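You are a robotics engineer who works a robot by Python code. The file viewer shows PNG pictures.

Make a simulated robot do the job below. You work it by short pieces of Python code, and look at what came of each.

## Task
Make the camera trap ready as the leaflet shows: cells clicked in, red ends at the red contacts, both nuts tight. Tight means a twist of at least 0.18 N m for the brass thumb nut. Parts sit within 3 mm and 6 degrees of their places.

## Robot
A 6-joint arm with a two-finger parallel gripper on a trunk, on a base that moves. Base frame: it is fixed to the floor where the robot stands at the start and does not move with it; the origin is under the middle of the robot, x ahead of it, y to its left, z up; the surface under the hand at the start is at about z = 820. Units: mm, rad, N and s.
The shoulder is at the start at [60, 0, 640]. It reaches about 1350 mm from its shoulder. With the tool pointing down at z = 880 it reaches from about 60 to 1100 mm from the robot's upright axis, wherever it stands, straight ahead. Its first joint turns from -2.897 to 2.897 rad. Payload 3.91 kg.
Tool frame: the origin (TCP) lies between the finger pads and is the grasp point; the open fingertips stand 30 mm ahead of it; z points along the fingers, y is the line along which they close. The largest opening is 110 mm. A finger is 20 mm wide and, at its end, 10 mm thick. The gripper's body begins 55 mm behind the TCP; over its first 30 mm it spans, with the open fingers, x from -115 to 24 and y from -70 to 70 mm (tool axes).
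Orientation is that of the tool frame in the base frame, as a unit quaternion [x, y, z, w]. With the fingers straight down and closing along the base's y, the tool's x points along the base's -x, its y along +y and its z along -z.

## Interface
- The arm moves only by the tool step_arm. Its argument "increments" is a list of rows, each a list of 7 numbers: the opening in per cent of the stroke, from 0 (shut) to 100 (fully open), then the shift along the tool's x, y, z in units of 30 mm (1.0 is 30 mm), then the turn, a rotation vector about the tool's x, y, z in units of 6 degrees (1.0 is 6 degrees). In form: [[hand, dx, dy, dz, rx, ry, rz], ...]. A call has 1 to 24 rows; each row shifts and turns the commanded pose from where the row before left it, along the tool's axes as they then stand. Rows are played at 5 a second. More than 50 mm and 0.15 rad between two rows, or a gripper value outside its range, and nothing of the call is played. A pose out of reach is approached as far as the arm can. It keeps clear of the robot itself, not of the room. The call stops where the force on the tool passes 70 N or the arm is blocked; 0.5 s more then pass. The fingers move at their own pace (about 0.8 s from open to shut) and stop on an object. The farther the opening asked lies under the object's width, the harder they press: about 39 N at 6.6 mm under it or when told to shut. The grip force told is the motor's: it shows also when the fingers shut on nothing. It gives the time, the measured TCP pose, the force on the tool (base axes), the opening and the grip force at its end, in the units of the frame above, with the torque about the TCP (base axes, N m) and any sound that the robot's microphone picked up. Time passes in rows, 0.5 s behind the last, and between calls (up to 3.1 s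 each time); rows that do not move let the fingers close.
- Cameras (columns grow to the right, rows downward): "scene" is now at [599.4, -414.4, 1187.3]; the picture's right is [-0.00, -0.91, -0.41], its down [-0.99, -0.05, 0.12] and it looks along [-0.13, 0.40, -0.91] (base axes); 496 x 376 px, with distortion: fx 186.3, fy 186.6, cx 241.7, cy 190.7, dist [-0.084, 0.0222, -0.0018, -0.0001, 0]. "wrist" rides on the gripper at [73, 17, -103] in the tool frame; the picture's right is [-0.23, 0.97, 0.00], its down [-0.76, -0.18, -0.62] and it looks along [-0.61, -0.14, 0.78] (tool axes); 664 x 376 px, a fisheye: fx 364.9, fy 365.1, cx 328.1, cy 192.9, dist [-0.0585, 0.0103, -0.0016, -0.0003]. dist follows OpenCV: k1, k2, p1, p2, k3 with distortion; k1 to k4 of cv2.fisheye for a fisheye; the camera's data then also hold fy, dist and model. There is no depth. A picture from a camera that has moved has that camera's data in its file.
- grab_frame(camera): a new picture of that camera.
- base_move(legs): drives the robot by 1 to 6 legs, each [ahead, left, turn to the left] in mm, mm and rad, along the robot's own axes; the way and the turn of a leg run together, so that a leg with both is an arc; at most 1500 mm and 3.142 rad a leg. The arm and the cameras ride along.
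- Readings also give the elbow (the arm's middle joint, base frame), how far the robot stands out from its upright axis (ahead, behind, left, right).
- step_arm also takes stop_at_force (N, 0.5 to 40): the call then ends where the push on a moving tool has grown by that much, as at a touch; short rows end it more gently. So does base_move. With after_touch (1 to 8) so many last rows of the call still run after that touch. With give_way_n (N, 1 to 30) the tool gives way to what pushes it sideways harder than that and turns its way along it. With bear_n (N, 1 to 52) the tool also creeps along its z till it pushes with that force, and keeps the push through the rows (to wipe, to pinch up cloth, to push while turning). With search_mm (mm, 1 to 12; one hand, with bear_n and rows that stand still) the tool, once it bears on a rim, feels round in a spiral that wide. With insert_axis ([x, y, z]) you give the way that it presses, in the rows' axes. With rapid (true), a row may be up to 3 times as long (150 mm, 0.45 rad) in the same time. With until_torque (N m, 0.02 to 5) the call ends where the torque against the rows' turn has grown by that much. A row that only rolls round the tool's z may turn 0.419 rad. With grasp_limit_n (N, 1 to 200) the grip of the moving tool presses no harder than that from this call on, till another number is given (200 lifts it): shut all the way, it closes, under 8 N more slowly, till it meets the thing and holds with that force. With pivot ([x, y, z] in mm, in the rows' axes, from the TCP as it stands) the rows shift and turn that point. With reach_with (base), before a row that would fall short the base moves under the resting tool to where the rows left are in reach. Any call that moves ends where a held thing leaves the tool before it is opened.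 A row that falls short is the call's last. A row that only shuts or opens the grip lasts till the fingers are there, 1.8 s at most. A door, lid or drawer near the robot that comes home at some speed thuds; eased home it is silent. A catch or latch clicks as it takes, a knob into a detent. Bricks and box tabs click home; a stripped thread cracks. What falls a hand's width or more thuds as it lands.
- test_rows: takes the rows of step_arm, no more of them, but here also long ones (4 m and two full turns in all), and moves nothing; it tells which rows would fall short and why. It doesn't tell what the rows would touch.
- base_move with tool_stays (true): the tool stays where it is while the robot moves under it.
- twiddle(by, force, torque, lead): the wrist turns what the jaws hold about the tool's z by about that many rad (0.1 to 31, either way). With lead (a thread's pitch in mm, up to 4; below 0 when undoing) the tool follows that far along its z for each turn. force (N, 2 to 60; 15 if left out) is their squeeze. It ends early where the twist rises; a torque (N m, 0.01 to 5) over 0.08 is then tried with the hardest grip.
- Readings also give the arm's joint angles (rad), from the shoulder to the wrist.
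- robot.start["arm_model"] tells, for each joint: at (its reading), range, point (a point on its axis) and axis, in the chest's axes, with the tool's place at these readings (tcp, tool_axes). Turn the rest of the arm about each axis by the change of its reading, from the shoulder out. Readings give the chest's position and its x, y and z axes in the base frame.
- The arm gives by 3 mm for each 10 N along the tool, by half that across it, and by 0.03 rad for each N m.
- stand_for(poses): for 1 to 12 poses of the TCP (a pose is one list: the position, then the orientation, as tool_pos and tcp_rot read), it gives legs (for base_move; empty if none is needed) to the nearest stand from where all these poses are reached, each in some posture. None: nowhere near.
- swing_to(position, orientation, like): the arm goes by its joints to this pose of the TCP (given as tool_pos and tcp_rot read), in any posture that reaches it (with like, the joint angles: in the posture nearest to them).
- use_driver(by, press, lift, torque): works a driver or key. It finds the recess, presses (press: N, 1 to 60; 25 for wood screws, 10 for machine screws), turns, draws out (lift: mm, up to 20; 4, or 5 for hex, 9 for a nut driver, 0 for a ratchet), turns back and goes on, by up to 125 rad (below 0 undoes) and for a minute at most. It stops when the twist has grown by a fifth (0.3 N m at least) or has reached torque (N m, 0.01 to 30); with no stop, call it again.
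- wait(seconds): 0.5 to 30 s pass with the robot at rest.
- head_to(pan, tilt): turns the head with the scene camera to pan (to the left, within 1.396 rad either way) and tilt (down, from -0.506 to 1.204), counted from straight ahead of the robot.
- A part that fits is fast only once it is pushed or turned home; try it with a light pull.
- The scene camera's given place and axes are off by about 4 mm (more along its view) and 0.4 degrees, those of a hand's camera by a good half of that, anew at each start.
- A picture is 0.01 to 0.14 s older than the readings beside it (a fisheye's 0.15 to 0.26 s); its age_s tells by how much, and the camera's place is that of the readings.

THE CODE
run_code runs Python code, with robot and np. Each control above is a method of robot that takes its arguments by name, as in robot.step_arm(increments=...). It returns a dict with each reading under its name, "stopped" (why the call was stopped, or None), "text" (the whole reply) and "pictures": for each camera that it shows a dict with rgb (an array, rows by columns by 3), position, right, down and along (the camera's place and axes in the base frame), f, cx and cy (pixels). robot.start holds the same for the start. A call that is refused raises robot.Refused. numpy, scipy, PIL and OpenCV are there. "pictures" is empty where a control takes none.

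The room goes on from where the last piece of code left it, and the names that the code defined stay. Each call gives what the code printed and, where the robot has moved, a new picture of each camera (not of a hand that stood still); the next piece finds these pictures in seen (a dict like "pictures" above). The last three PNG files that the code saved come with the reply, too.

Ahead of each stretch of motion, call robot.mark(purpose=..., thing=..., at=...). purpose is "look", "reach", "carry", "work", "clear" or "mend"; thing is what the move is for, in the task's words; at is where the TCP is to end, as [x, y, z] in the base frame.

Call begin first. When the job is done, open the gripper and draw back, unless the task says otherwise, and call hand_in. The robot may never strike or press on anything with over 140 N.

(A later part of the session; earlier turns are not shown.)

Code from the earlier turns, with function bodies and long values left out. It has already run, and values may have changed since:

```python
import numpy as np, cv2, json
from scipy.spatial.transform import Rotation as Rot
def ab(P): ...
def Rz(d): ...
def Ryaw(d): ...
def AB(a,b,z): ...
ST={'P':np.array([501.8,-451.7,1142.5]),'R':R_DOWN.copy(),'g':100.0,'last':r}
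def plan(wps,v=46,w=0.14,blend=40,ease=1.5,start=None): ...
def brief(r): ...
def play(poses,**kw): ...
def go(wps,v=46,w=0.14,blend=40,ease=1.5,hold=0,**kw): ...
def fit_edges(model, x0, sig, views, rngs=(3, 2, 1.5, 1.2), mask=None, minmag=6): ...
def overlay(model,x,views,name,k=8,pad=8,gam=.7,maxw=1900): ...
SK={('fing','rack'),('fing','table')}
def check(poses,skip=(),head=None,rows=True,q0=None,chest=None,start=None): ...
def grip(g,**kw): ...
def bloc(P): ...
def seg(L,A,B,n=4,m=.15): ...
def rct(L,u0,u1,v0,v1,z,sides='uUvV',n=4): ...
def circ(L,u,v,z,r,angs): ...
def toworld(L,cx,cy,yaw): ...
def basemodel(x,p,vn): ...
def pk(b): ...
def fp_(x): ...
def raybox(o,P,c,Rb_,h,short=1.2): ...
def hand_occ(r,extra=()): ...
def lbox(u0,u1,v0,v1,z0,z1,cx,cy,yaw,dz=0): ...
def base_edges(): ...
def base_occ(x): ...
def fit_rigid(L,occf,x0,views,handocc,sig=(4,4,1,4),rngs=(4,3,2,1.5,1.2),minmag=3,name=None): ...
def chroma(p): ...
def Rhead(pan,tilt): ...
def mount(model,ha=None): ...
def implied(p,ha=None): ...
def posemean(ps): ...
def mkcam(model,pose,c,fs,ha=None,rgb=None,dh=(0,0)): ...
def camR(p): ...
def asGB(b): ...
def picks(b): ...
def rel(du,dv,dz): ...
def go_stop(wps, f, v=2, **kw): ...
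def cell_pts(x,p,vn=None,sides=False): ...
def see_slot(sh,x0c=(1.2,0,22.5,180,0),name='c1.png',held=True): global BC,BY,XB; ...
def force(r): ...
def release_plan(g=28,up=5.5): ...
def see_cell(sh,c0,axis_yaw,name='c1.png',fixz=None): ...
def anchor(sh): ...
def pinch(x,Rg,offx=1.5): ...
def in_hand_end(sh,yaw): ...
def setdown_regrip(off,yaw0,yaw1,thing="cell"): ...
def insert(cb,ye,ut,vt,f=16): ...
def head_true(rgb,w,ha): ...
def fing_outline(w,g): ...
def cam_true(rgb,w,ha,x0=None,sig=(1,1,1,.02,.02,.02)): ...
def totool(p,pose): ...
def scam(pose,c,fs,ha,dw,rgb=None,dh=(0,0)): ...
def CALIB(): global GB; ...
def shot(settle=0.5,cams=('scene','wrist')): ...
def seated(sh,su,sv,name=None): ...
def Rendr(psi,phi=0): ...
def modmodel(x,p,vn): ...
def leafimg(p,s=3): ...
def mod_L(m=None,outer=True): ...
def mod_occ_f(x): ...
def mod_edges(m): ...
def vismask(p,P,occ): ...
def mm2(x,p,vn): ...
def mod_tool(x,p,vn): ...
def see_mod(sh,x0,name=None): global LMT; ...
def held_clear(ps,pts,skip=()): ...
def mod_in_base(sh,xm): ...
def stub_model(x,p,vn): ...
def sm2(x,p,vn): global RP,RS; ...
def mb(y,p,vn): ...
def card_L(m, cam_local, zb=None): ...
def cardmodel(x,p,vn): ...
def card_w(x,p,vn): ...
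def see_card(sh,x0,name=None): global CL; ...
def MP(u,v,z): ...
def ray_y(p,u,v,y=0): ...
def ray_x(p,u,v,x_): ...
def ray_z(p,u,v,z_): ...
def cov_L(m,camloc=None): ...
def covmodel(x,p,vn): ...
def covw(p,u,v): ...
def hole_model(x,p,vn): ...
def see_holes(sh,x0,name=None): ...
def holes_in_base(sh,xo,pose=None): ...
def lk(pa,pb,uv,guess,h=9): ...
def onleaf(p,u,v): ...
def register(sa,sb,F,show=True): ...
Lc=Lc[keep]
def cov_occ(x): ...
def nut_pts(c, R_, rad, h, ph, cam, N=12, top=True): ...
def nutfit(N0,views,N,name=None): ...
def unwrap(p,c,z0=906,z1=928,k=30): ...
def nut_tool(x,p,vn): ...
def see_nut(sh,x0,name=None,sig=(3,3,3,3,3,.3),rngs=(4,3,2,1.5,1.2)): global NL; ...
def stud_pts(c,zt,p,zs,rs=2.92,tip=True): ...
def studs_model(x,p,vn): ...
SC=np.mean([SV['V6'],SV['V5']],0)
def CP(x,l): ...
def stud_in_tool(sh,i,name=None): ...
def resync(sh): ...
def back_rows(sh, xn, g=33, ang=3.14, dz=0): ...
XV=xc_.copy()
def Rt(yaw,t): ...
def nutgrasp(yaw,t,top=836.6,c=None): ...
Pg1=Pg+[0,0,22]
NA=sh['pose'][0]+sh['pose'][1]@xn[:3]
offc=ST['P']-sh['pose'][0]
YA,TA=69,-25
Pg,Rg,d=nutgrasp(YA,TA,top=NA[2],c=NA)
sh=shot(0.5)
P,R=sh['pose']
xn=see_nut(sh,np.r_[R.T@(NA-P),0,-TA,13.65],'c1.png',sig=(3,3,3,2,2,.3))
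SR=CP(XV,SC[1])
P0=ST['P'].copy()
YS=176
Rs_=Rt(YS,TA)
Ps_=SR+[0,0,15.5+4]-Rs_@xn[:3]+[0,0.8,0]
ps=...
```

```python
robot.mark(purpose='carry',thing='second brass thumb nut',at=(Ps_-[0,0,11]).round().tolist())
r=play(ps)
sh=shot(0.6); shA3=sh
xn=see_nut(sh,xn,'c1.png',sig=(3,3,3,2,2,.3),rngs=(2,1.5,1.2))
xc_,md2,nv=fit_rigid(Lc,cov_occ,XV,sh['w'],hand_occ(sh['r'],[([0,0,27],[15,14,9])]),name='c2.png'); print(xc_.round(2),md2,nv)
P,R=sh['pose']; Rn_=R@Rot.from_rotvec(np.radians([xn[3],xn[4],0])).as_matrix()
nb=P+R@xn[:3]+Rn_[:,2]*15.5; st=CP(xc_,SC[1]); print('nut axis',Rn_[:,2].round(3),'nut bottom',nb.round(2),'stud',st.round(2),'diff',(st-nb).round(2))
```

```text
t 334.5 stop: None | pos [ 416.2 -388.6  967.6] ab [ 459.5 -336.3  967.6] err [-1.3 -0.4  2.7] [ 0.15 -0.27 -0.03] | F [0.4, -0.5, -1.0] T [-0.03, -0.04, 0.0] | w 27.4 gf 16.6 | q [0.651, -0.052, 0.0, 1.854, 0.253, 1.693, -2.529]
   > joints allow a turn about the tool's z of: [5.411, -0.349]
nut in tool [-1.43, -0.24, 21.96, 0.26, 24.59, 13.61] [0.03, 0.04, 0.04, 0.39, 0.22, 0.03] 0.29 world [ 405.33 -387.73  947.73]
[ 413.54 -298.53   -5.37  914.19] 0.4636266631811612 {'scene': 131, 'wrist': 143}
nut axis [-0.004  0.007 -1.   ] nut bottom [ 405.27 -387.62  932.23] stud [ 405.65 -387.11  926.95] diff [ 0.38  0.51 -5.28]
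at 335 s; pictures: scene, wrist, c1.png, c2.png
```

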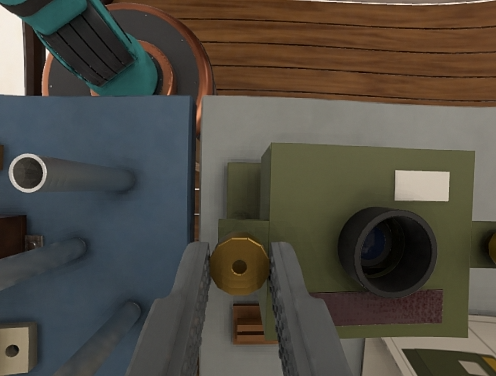

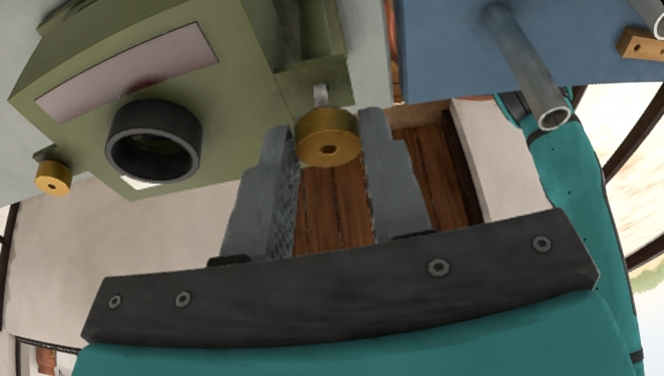

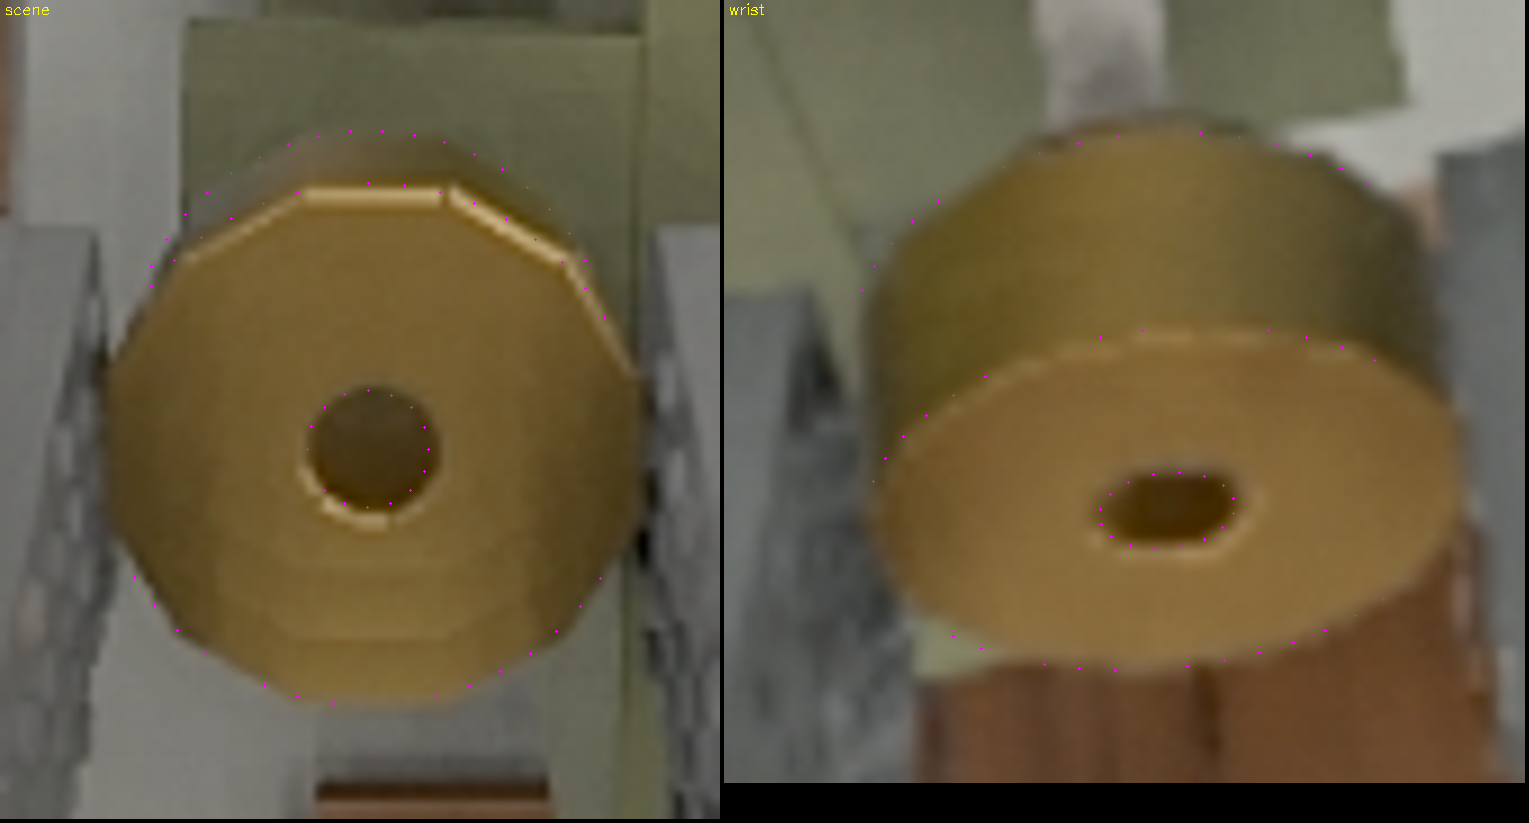

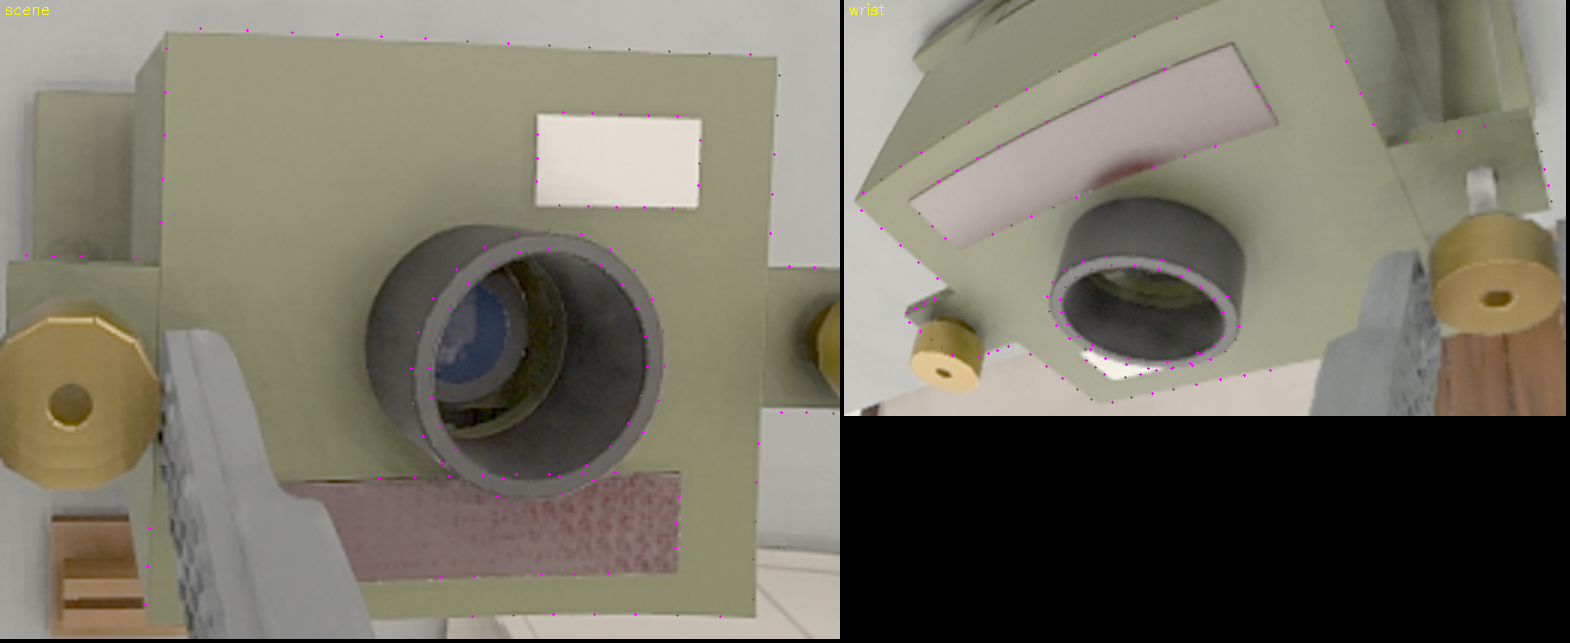

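```python
def ear_model(x,p,vn):
    # x: ear hole centre x,y,z(top), yaw, ear half width, stud offset u,v
    L=[]; ew=x[4]; vo=-(104-88.9); vi=88.9-70.8
    cl=Rz(-x[3])@(np.array(p['position'])-x[:3])
    if vn=='scene':
        seg(L,[-ew,vo,0],[-ew,vi,0],10,.08); seg(L,[-ew,vo,0],[-ew+9,vo,0],4,.1); seg(L,[-62,vi,0],[-ew-2,vi,0],8,.05); seg(L,[ew+6,vo+12,0],[ew+6,vo+13,0],0)
        seg(L,[-65.1,vi+2,0],[-65.1,vi+40,0],8,.05)
    else:
        seg(L,[ew,vo,0],[ew,vi,0],10,.08); seg(L,[ew,vo,-2.7],[ew,vi-3,-2.7],8,.08); seg(L,[-ew,vo,0],[ew,vo,0],10,.08); seg(L,[-ew,vo,0],[-ew,vo+9,0],4,.1); seg(L,[ew+3,vi,0],[62,vi,0],8,.05)
    P,T=toworld(L,x[0],x[1],x[3]); P=P+[0,0,x[2]]
    if vn=='wrist':
        c=x[:2]+(Rz(x[3])@[x[5],x[6],0])[:2]; S=stud_pts(c,0,p,x[2]+np.linspace(2,9,6),tip=False); P=np.r_[P,S[:,:3]]; T=np.r_[T,S[:,3:]]
    return P,T
h0=CP(xc_,[0,-88.9,0])
xe,sd,md=fit_edges(ear_model,np.r_[h0,xc_[2],16.5,0.3,0],[2,2,2,1,1,.2,.4],sh['w'],rngs=(3,2,1.5,1.2),minmag=3); print(xe.round(2),sd.round(2),md,h0)
overlay(ear_model,xe,sh['w'],'c1.png',k=7,gam=.6)
st=np.r_[xe[:2]+(Rz(xe[3])@[xe[5],xe[6],0])[:2],xe[2]+12.8]; nb=P+R@xn[:3]+[0,0,-15.5]; print('diff',(st-nb).round(2))
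```

```text
[ 4.0526e+02 -3.8643e+02  9.1101e+02 -5.2100e+00  1.5330e+01  3.2000e-01
 -6.5000e-01] [0.09 0.05 0.25 0.07 0.15 0.2  0.08] 0.16404202389819889 [ 405.22270109 -387.04005778  914.18550623]
diff [ 0.19  0.62 -8.42]
at 335 s; pictures: c1.png
```

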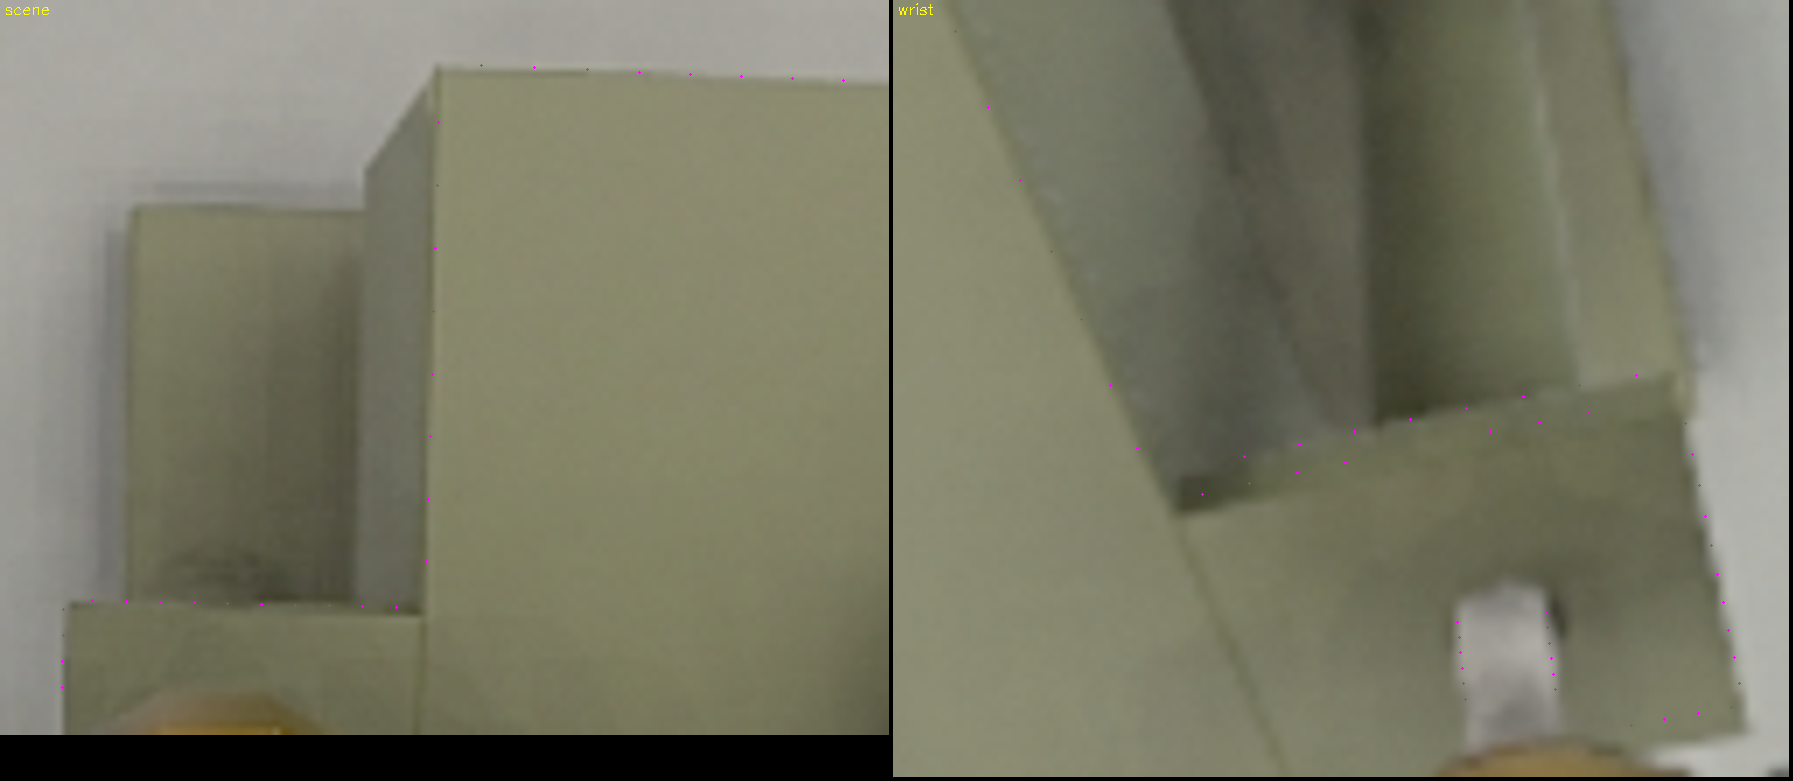

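```python
dl=np.array([.3,.55,0])
robot.mark(purpose='work',thing='second brass thumb nut',at=(ST['P']+[0,0,-14]).round().tolist())
r=go_stop([(ST['P']+dl+[0,0,-1],None),(ST['P']+dl+[0,0,-19],None)],4,v=1.8)
sh=shot(0.6); shA4=sh; print(force(sh['r']),sh['r']['wrist_torque'])
xn=see_nut(sh,xn,'c1.png',sig=(3,3,3,2,2,.3),rngs=(2,1.5,1.2))
xc_,md2,nv=fit_rigid(Lc,cov_occ,XV,sh['w'],hand_occ(sh['r'],[([0,0,27],[15,14,9])])); print(xc_.round(2),md2,nv)
P,R=sh['pose']; print('nut top over cover',(P+R@xn[:3])[2]-xc_[3], CP(xc_,SC[1])-(P+R@xn[:3]))
```

```text
t 337.5 stop: stopped in row 10: the force on the tool changed by as much as was asked; the commanded pose now lies on the row's line, as far along as the tool got | pos [ 416.4 -388.7  953.3] ab [ 459.7 -336.4  953.3] err [-1.4 -1.1  2.6] [ 0.13 -0.16 -0.14] | F [-1.6, 1.0, 0.9] T [0.0, 0.03, -0.03] | w 27.4 gf 17.3 | q [0.651, -0.047, 0.0, 1.873, 0.253, 1.669, -2.534]
   > joints allow a turn about the tool's z of: [5.411, -0.349]
   > stopped in row 10: the force on the tool changed by as much as was asked; the commanded pose now lies on the row's line, as far along as the tool got
[-0.51  1.56  1.2 ] [-0.03, 0.04, -0.01]
nut in tool [-1.18, -0.24, 22.13, 0.61, 24.43, 13.6] [0.03, 0.04, 0.04, 0.38, 0.23, 0.04] 0.32 world [ 406.11 -387.03  934.43]
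[ 413.38 -298.5    -5.45  914.64] 0.32997833557389683 {'scene': 110, 'wrist': 141}
nut top over cover 19.782097275932756 [-0.75554093 -0.04322472 -7.01614507]
at 338 s; pictures: scene, wrist, c1.png
```

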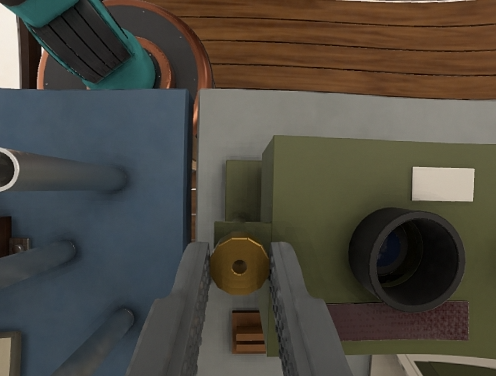

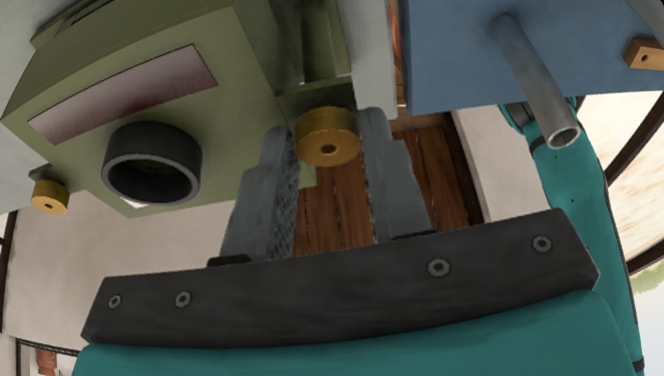

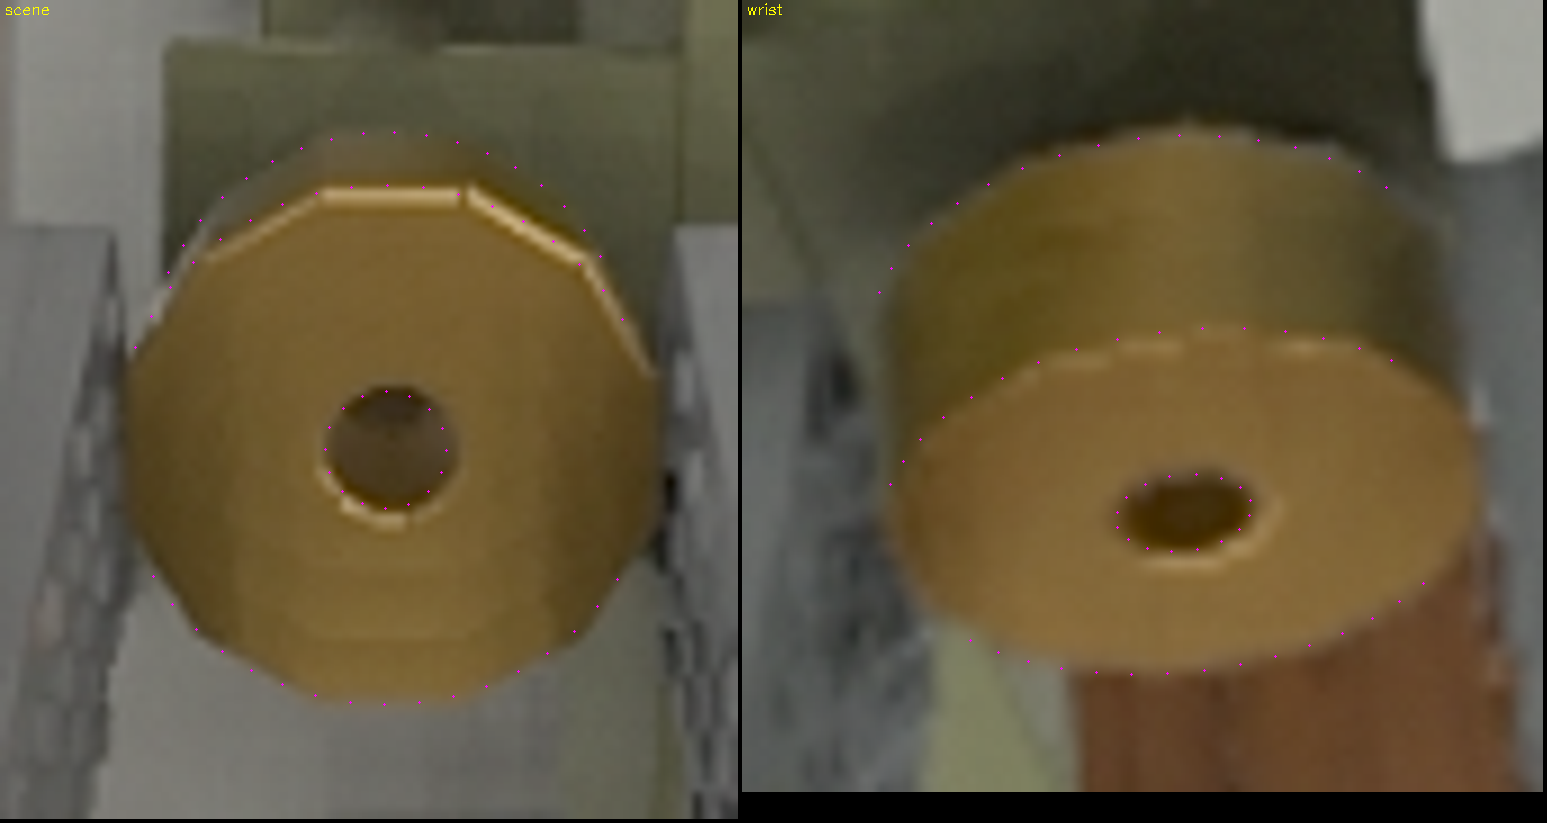

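```python
c=P+R@xn[:3]; resync(sh)
robot.mark(purpose='reach',thing='second brass thumb nut',at=(c+[0,0,20]).round().tolist())
grip(35)
cm=c-[0,0,5.4]; o0=R.T@(cm-P); o1=np.array([0,0,25.4]); yaw0=np.degrees(np.arctan2(R[1,1],R[0,1]))-90; print(yaw0)
ps=[]
for f_ in (.15,.42,.7,.92,1):
    R_=Rt(YS,TA*(1-f_)); ps.append((cm-R_@(o0*(1-f_)+o1*f_),R_,35))
check(ps,SK|{'nutA','studR'})
r=play(ps)
sh=shot(0.6); shA5=sh
xn=see_nut(sh,[0,0,20,0,0,13.65],'c1.png',rngs=(5,4,3,2,1.5,1.2)); t,xc_=stud_in_tool(sh,1,'c2.png')
P,R=sh['pose']; print('nut top over cover',(P+R@xn[:3])[2]-xc_[3])
```

```text
t 338.6 stop: None | pos [ 416.6 -389.4  953.3] ab [ 460.  -337.1  953.3] err [ 0.2 -1.3 -0.7] [ 0.06  0.1  -0.14] | F [-0.6, 0.1, 0.0] T [0.01, 0.03, 0.0] | w 38.2 gf 0.1 | q [0.653, -0.047, 0.0, 1.873, 0.253, 1.67, -2.536]
   > mean force: [-0.56, 0.61, 0.38]
   > joints allow a turn about the tool's z of: [5.411, -0.349]
-184.0272834275708
5 rows; joint margin 0.38 q end [ 0.53 -0.17  0.    1.96  0.    1.35 -2.39] | [(9.7, 'fing', 'covOn', 0), (9.7, 'fing', 'earsOn', 0), (31.1, 'fing', 'hoodOn', 0), (51.8, 'fing', 'wallR', 0), (70.3, 'body', 'hoodOn', 0), (71.7, 'head', 'covOn', 4)]
   test: every row is in reach
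t 340.7 stop: None | pos [ 405.  -387.6  952.5] ab [ 448.2 -336.7  952.5] err [-1.1 -0.6 -1.9] [-0.34  0.13 -0.01] | F [-0.4, -0.4, 0.5] T [0.02, 0.0, 0.01] | w 38.2 gf 0.1 | q [0.531, -0.175, 0.0, 1.962, -0.003, 1.358, -2.391]
   > joints allow a turn about the tool's z of: [5.411, -0.524]
nut in tool [-0.17, -0.06, 18.99, 0.54, -0.3, 13.66] [0.04, 0.04, 0.04, 0.43, 0.23, 0.03] 0.37 world [ 405.02 -387.06  933.72]
cover [ 412.59 -298.88   -5.25  913.88] 0.33 stud tip in tool [-0.27  0.33 26.07] tilt [ 4.0e-04 -5.8e-03  1.0e+00]
nut top over cover 19.837971176607198
at 341 s; pictures: scene, wrist, c1.png, c2.png
```

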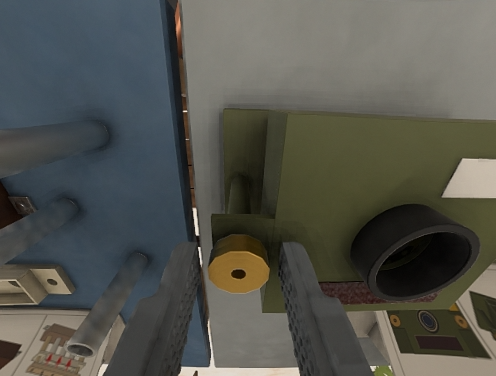

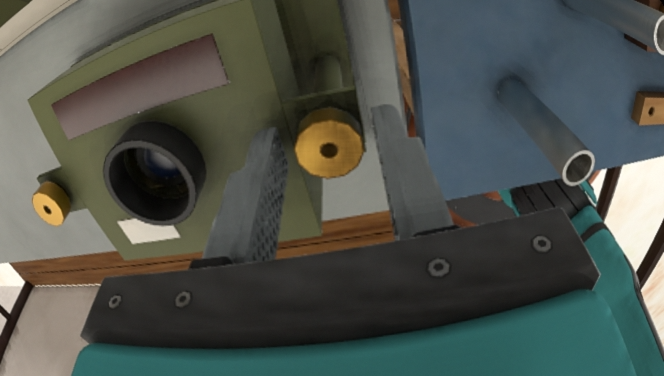

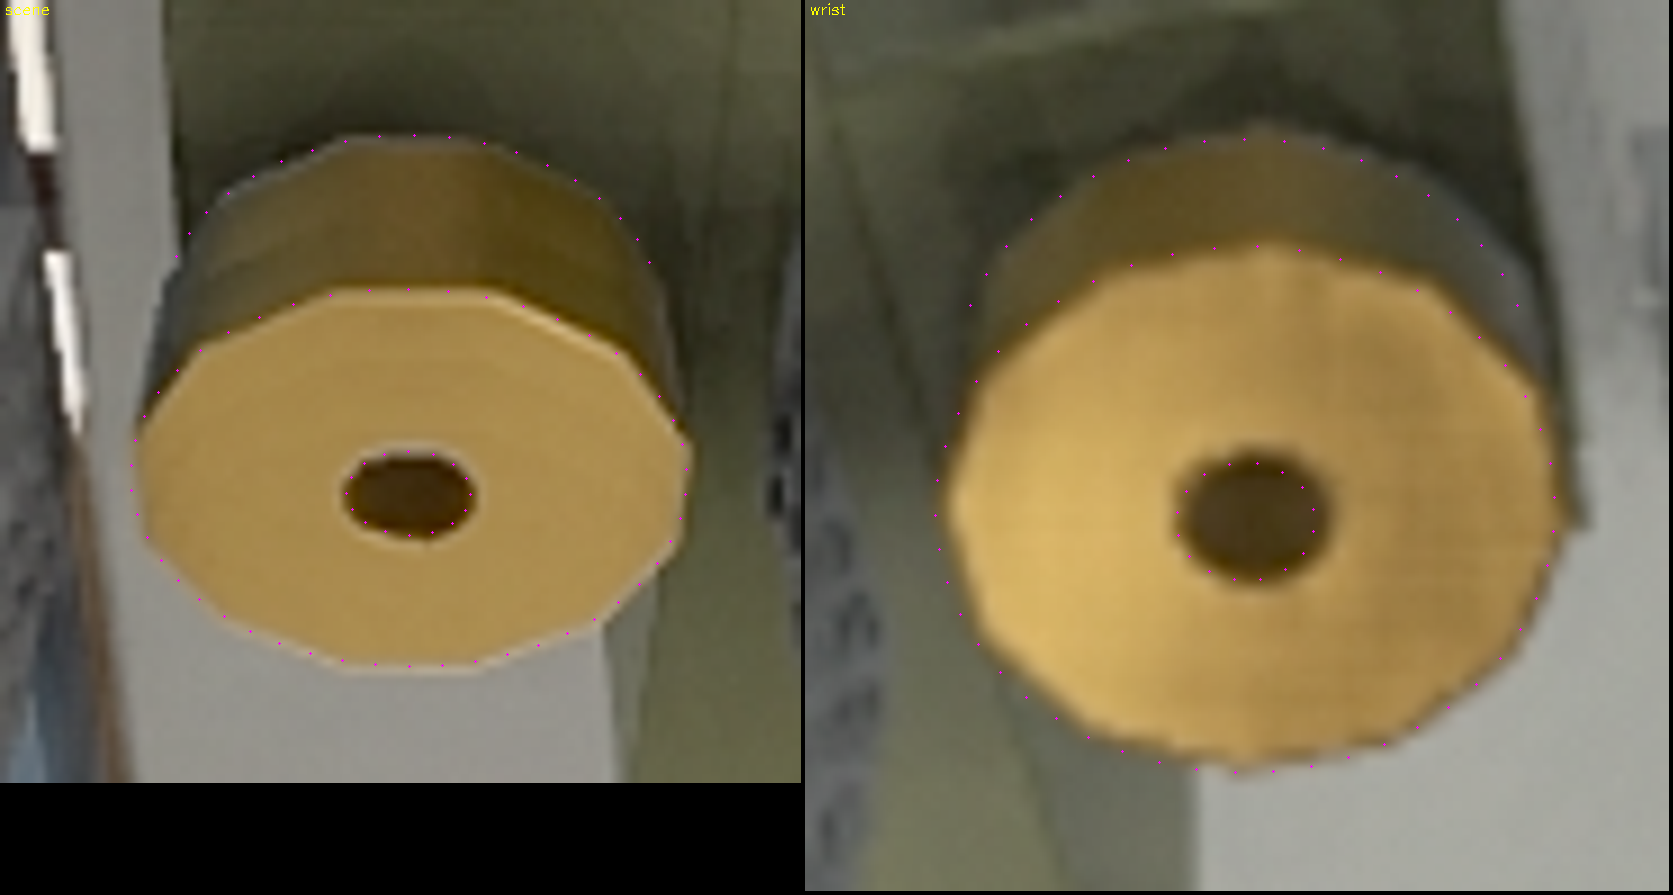

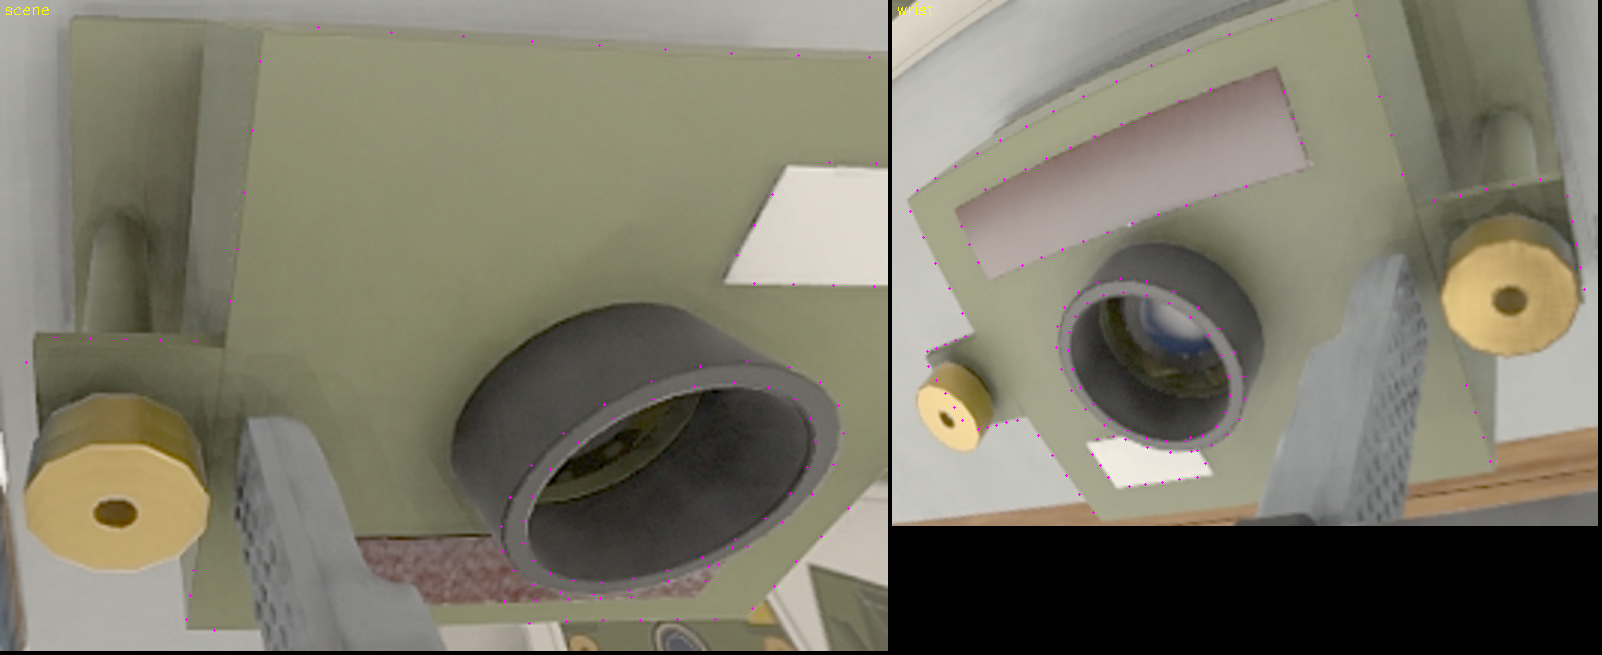

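```python
P0=sh['pose'][0]-[0,0,5]
check([(P0,Ryaw(y),38) for y in np.arange(176,-118,-15)],SK|{'nutA','studR','earsOn','covOn'},rows=False)
robot.mark(purpose='work',thing='second brass thumb nut',at=P0.round().tolist())
r=grip(5,grasp_limit_n=20)
rows=[[5,0,0,0,0,0,a/np.radians(6)] for a in [.15,.25]+[.33]*13+[.22,.12]]
r=robot.step_arm(increments=rows,bear_n=3,until_torque=.1); brief(r)
sh=shot(0.6); shA6=sh; print(force(sh['r']),sh['r']['wrist_torque'])
xn=see_nut(sh,xn,None,rngs=(2,1.5,1.2)); t,xc_=stud_in_tool(sh,1)
P,R=sh['pose']; print('nut top over cover',(P+R@xn[:3])[2]-xc_[3])
```

```text
20 rows; joint margin 0.42 q end [ 0.53 -0.17  0.    1.97  0.    1.34  2.58] | [(27.0, 'fing', 'hoodOn', 1), (46.6, 'head', 'hoodOn', 4), (46.7, 'fing', 'wallR', 0), (51.1, 'head', 'pipes', 17), (71.7, 'body', 'hoodOn', 0), (76.1, 'fing', 'pipes', 11)]
t 342.3 stop: None | pos [ 404.8 -387.9  952.4] ab [ 448.1 -337.   952.4] err [-1.3 -0.9 -2. ] [-0.45  0.13 -0.13] | F [-1.9, -2.4, 0.7] T [-0.03, -0.01, 0.02] | w 27.2 gf 18.5 | q [0.531, -0.175, 0.0, 1.962, -0.003, 1.36, -2.391]
   > mean force: [0.31, -0.17, -0.06]
   > joints allow a turn about the tool's z of: [5.411, -0.524]
t 346.7 stop: None | pos [ 405.3 -388.1  951.9] ab [ 448.6 -337.1  951.9] err [-0.8 -1.1 -2.5] [-0.   -0.12 71.82] | F [0.7, -0.4, 0.5] T [0.04, -0.05, 0.0] | w 27.2 gf 18.8 | q [0.532, -0.178, 0.0, 1.965, 0.0, 1.351, 2.634]
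   > joints allow a turn about the tool's z of: [0.349, -5.585]
[ 1.37 -0.07  0.3 ] [0.02, -0.02, 0.02]
nut in tool [0.3, -0.05, 18.57, -0.06, 0.13, 13.67] [0.03, 0.04, 0.03, 0.33, 0.2, 0.02] 0.24 world [ 405.74 -387.15  933.1 ]
cover [ 413.41 -298.94   -4.94  914.17] 0.27 stud tip in tool [ 0.07  0.52 24.74] tilt [-8.0e-04 -1.8e-03  1.0e+00]
nut top over cover 18.932120610138327
at 347 s; pictures: scene, wrist
```

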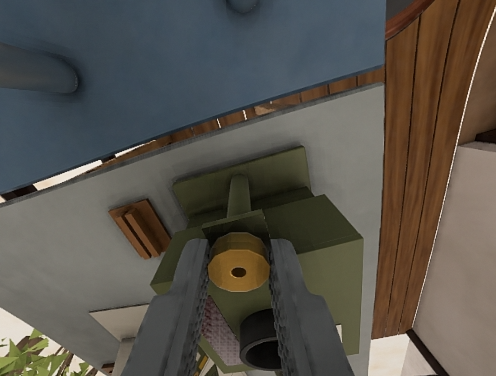

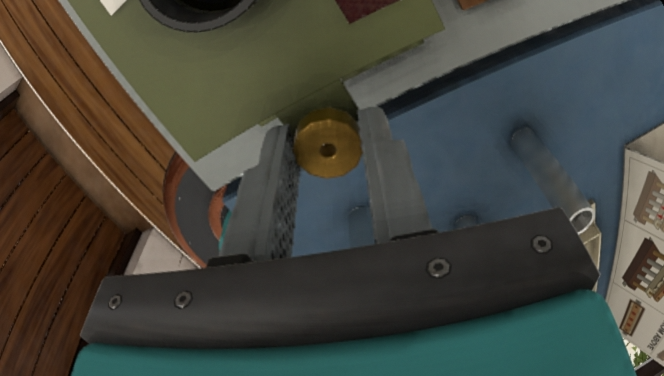

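```python
r=robot.step_arm(increments=[[33,0,0,0,0,0,0]])
ps=back_rows(sh,xn,dz=1.3)
r=play(ps)
r=robot.twiddle(by=31,force=15,torque=.28,lead=1.0); brief(r)
sh=shot(0.6); shA7=sh
xn=see_nut(sh,[0,0,19.7,0,0,13.65],'c1.png',rngs=(3,2,1.5,1.2)); t,xc_=stud_in_tool(sh,1)
P,R=sh['pose']; print('nut top over cover',(P+R@xn[:3])[2]-xc_[3])
```

```text
t 350.5 stop: None | pos [ 406.2 -386.9  952.7] ab [ 449.3 -335.8  952.7] err [ 0.5  0.3 -0.3] [-0.32  0.48  0.13] | F [0.1, -0.2, 1.1] T [0.0, 0.03, 0.01] | w 36.2 gf 0.0 | q [0.532, -0.173, 0.0, 1.96, 0.002, 1.36, -0.511]
   > joints allow a turn about the tool's z of: [3.491, -2.443]
t 410.0 stop: None | pos [ 404.1 -388.2  950. ] ab [ 447.4 -337.4  950. ] err [-1.6 -1.  -3. ] [ 1.0000e-01 -7.9000e-01  1.7914e+02] | F [-0.3, 0.0, -0.6] T [0.01, 0.0, 0.01] | w 42.4 gf 0.1 | q [0.534, -0.178, 0.0, 1.972, 0.007, 1.34, 2.646]
   > mean force: [0.26, 0.14, 0.1]
   > fingers rolled: 18.85
   > strokes: 7
nut in tool [0.26, 0.46, 18.7, -0.06, -0.15, 13.65] [0.03, 0.03, 0.03, 0.3, 0.18, 0.02] 0.26 world [ 405.24 -387.36  930.32]
cover [ 412.98 -299.06   -5.06  914.44] 0.31 stud tip in tool [ 0.07  0.9  21.81] tilt [-0.0081  0.0036  1.    ]
nut top over cover 15.879198360125542
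at 411 s; pictures: scene, wrist, c1.png
```

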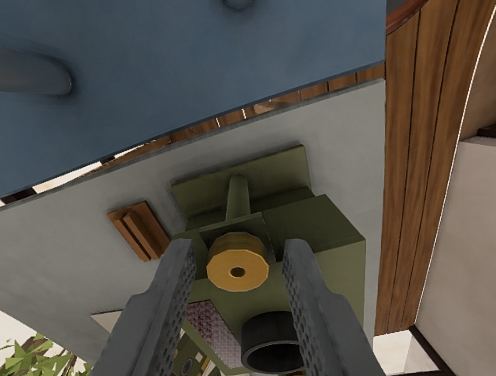

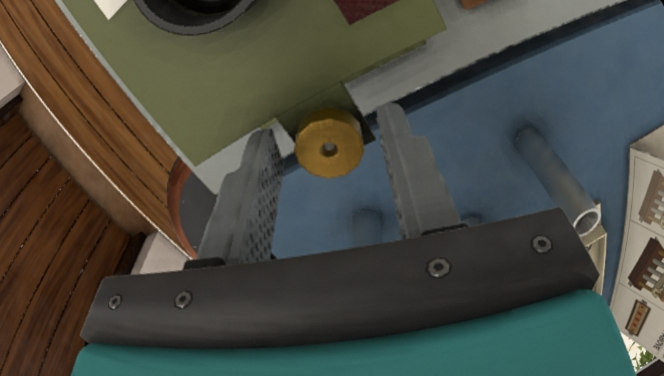

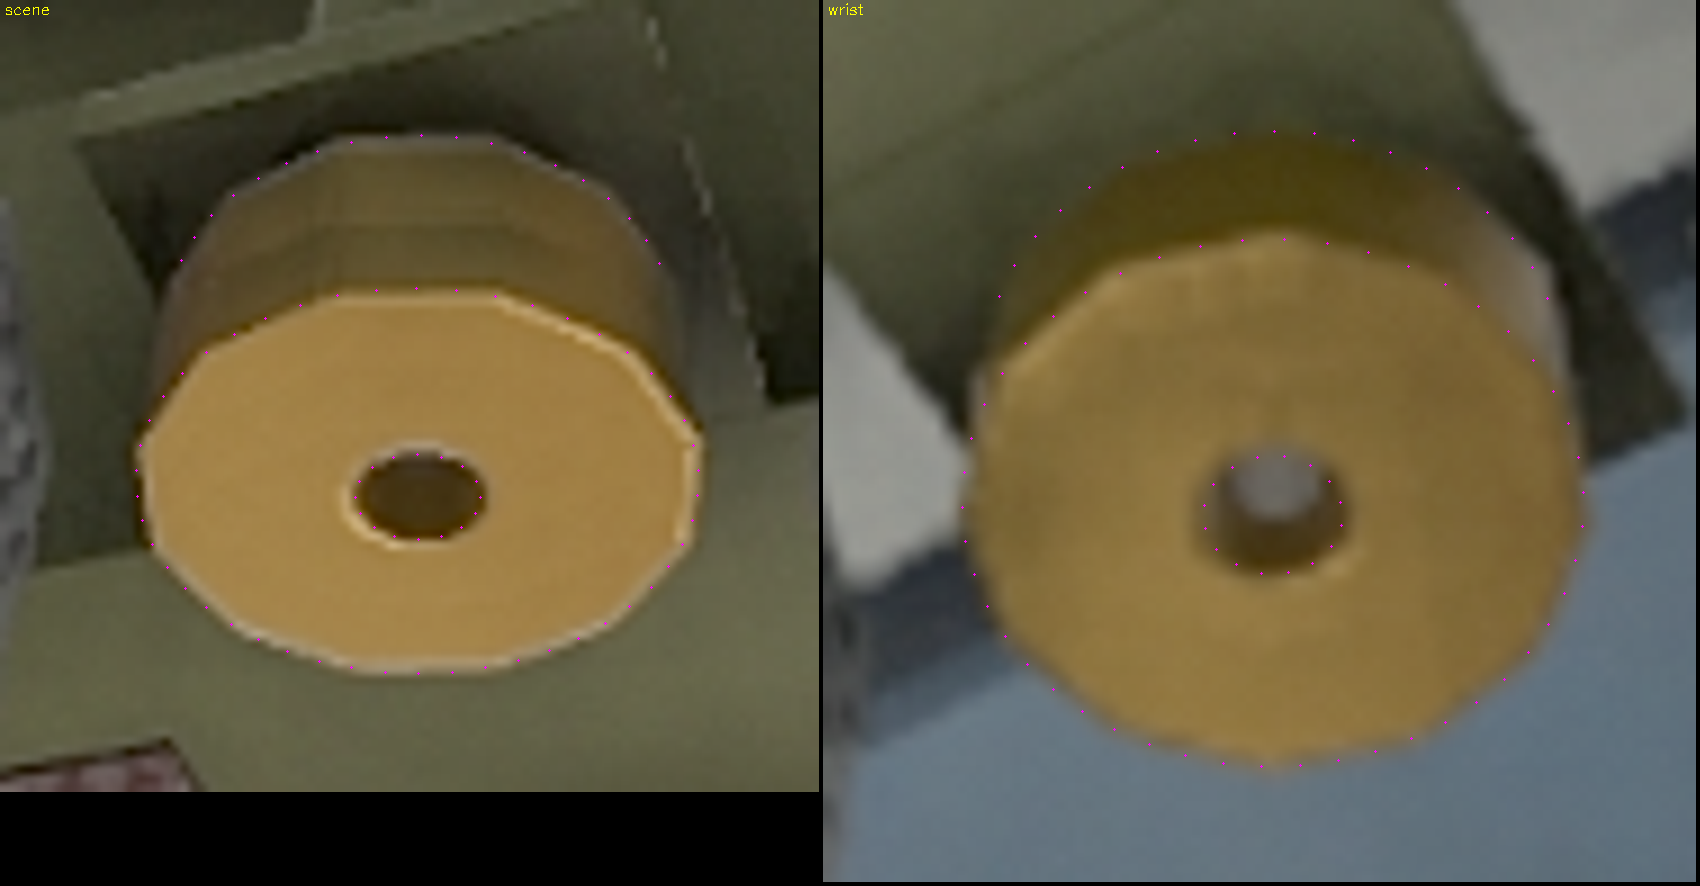

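```python
ps=back_rows(sh,xn,dz=1.0)
r=play(ps)
r=robot.twiddle(by=18,force=15,torque=.28,lead=1.0); brief(r)
sh=shot(0.6); shA8=sh
xn=see_nut(sh,[0,0,19.5,0,0,13.65],'c1.png',rngs=(3,2,1.5,1.2)); t,xc_=stud_in_tool(sh,1,'c2.png')
P,R=sh['pose']; print('nut top over cover',(P+R@xn[:3])[2]-xc_[3])
```

```text
t 413.2 stop: None | pos [ 406.  -387.   950.3] ab [ 449.2 -335.9  950.3] err [0.8 0.4 0.3] [-0.22 -0.29  0.23] | F [0.9, -0.7, 0.1] T [0.0, 0.03, 0.0] | w 36.5 gf 0.2 | q [0.531, -0.176, 0.0, 1.967, -0.005, 1.347, -0.494]
   > joints allow a turn about the tool's z of: [3.491, -2.443]
t 429.4 stop: the twist at the wrist rose to the torque asked for | pos [ 405.8 -387.4  949.9] ab [ 449.  -336.4  949.9] err [ 0.6 -0.  -0.1] [  -0.28   -0.79 -167.39] | F [0.1, 0.2, 0.4] T [-0.04, 0.0, -0.02] | w 42.4 gf 0.1 | q [0.532, -0.173, 0.0, 1.965, -0.005, 1.358, 2.433]
   > mean force: [-0.12, -0.09, -0.2]
   > fingers rolled: 2.74
   > strokes: 3
   > stopped: the twist at the wrist rose to the torque asked for
nut in tool [0.59, -0.65, 20.04, -0.37, 0.62, 13.63] [0.03, 0.03, 0.04, 0.32, 0.22, 0.02] 0.26 world [ 405.27 -387.39  930.01]
cover [ 412.86 -299.01   -4.98  914.66] 0.35 stud tip in tool [ 0.42 -0.3  22.62] tilt [0.0104 0.0015 0.9999]
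nut top over cover 15.351013110597364
at 430 s; pictures: scene, wrist, c1.png, c2.png
```

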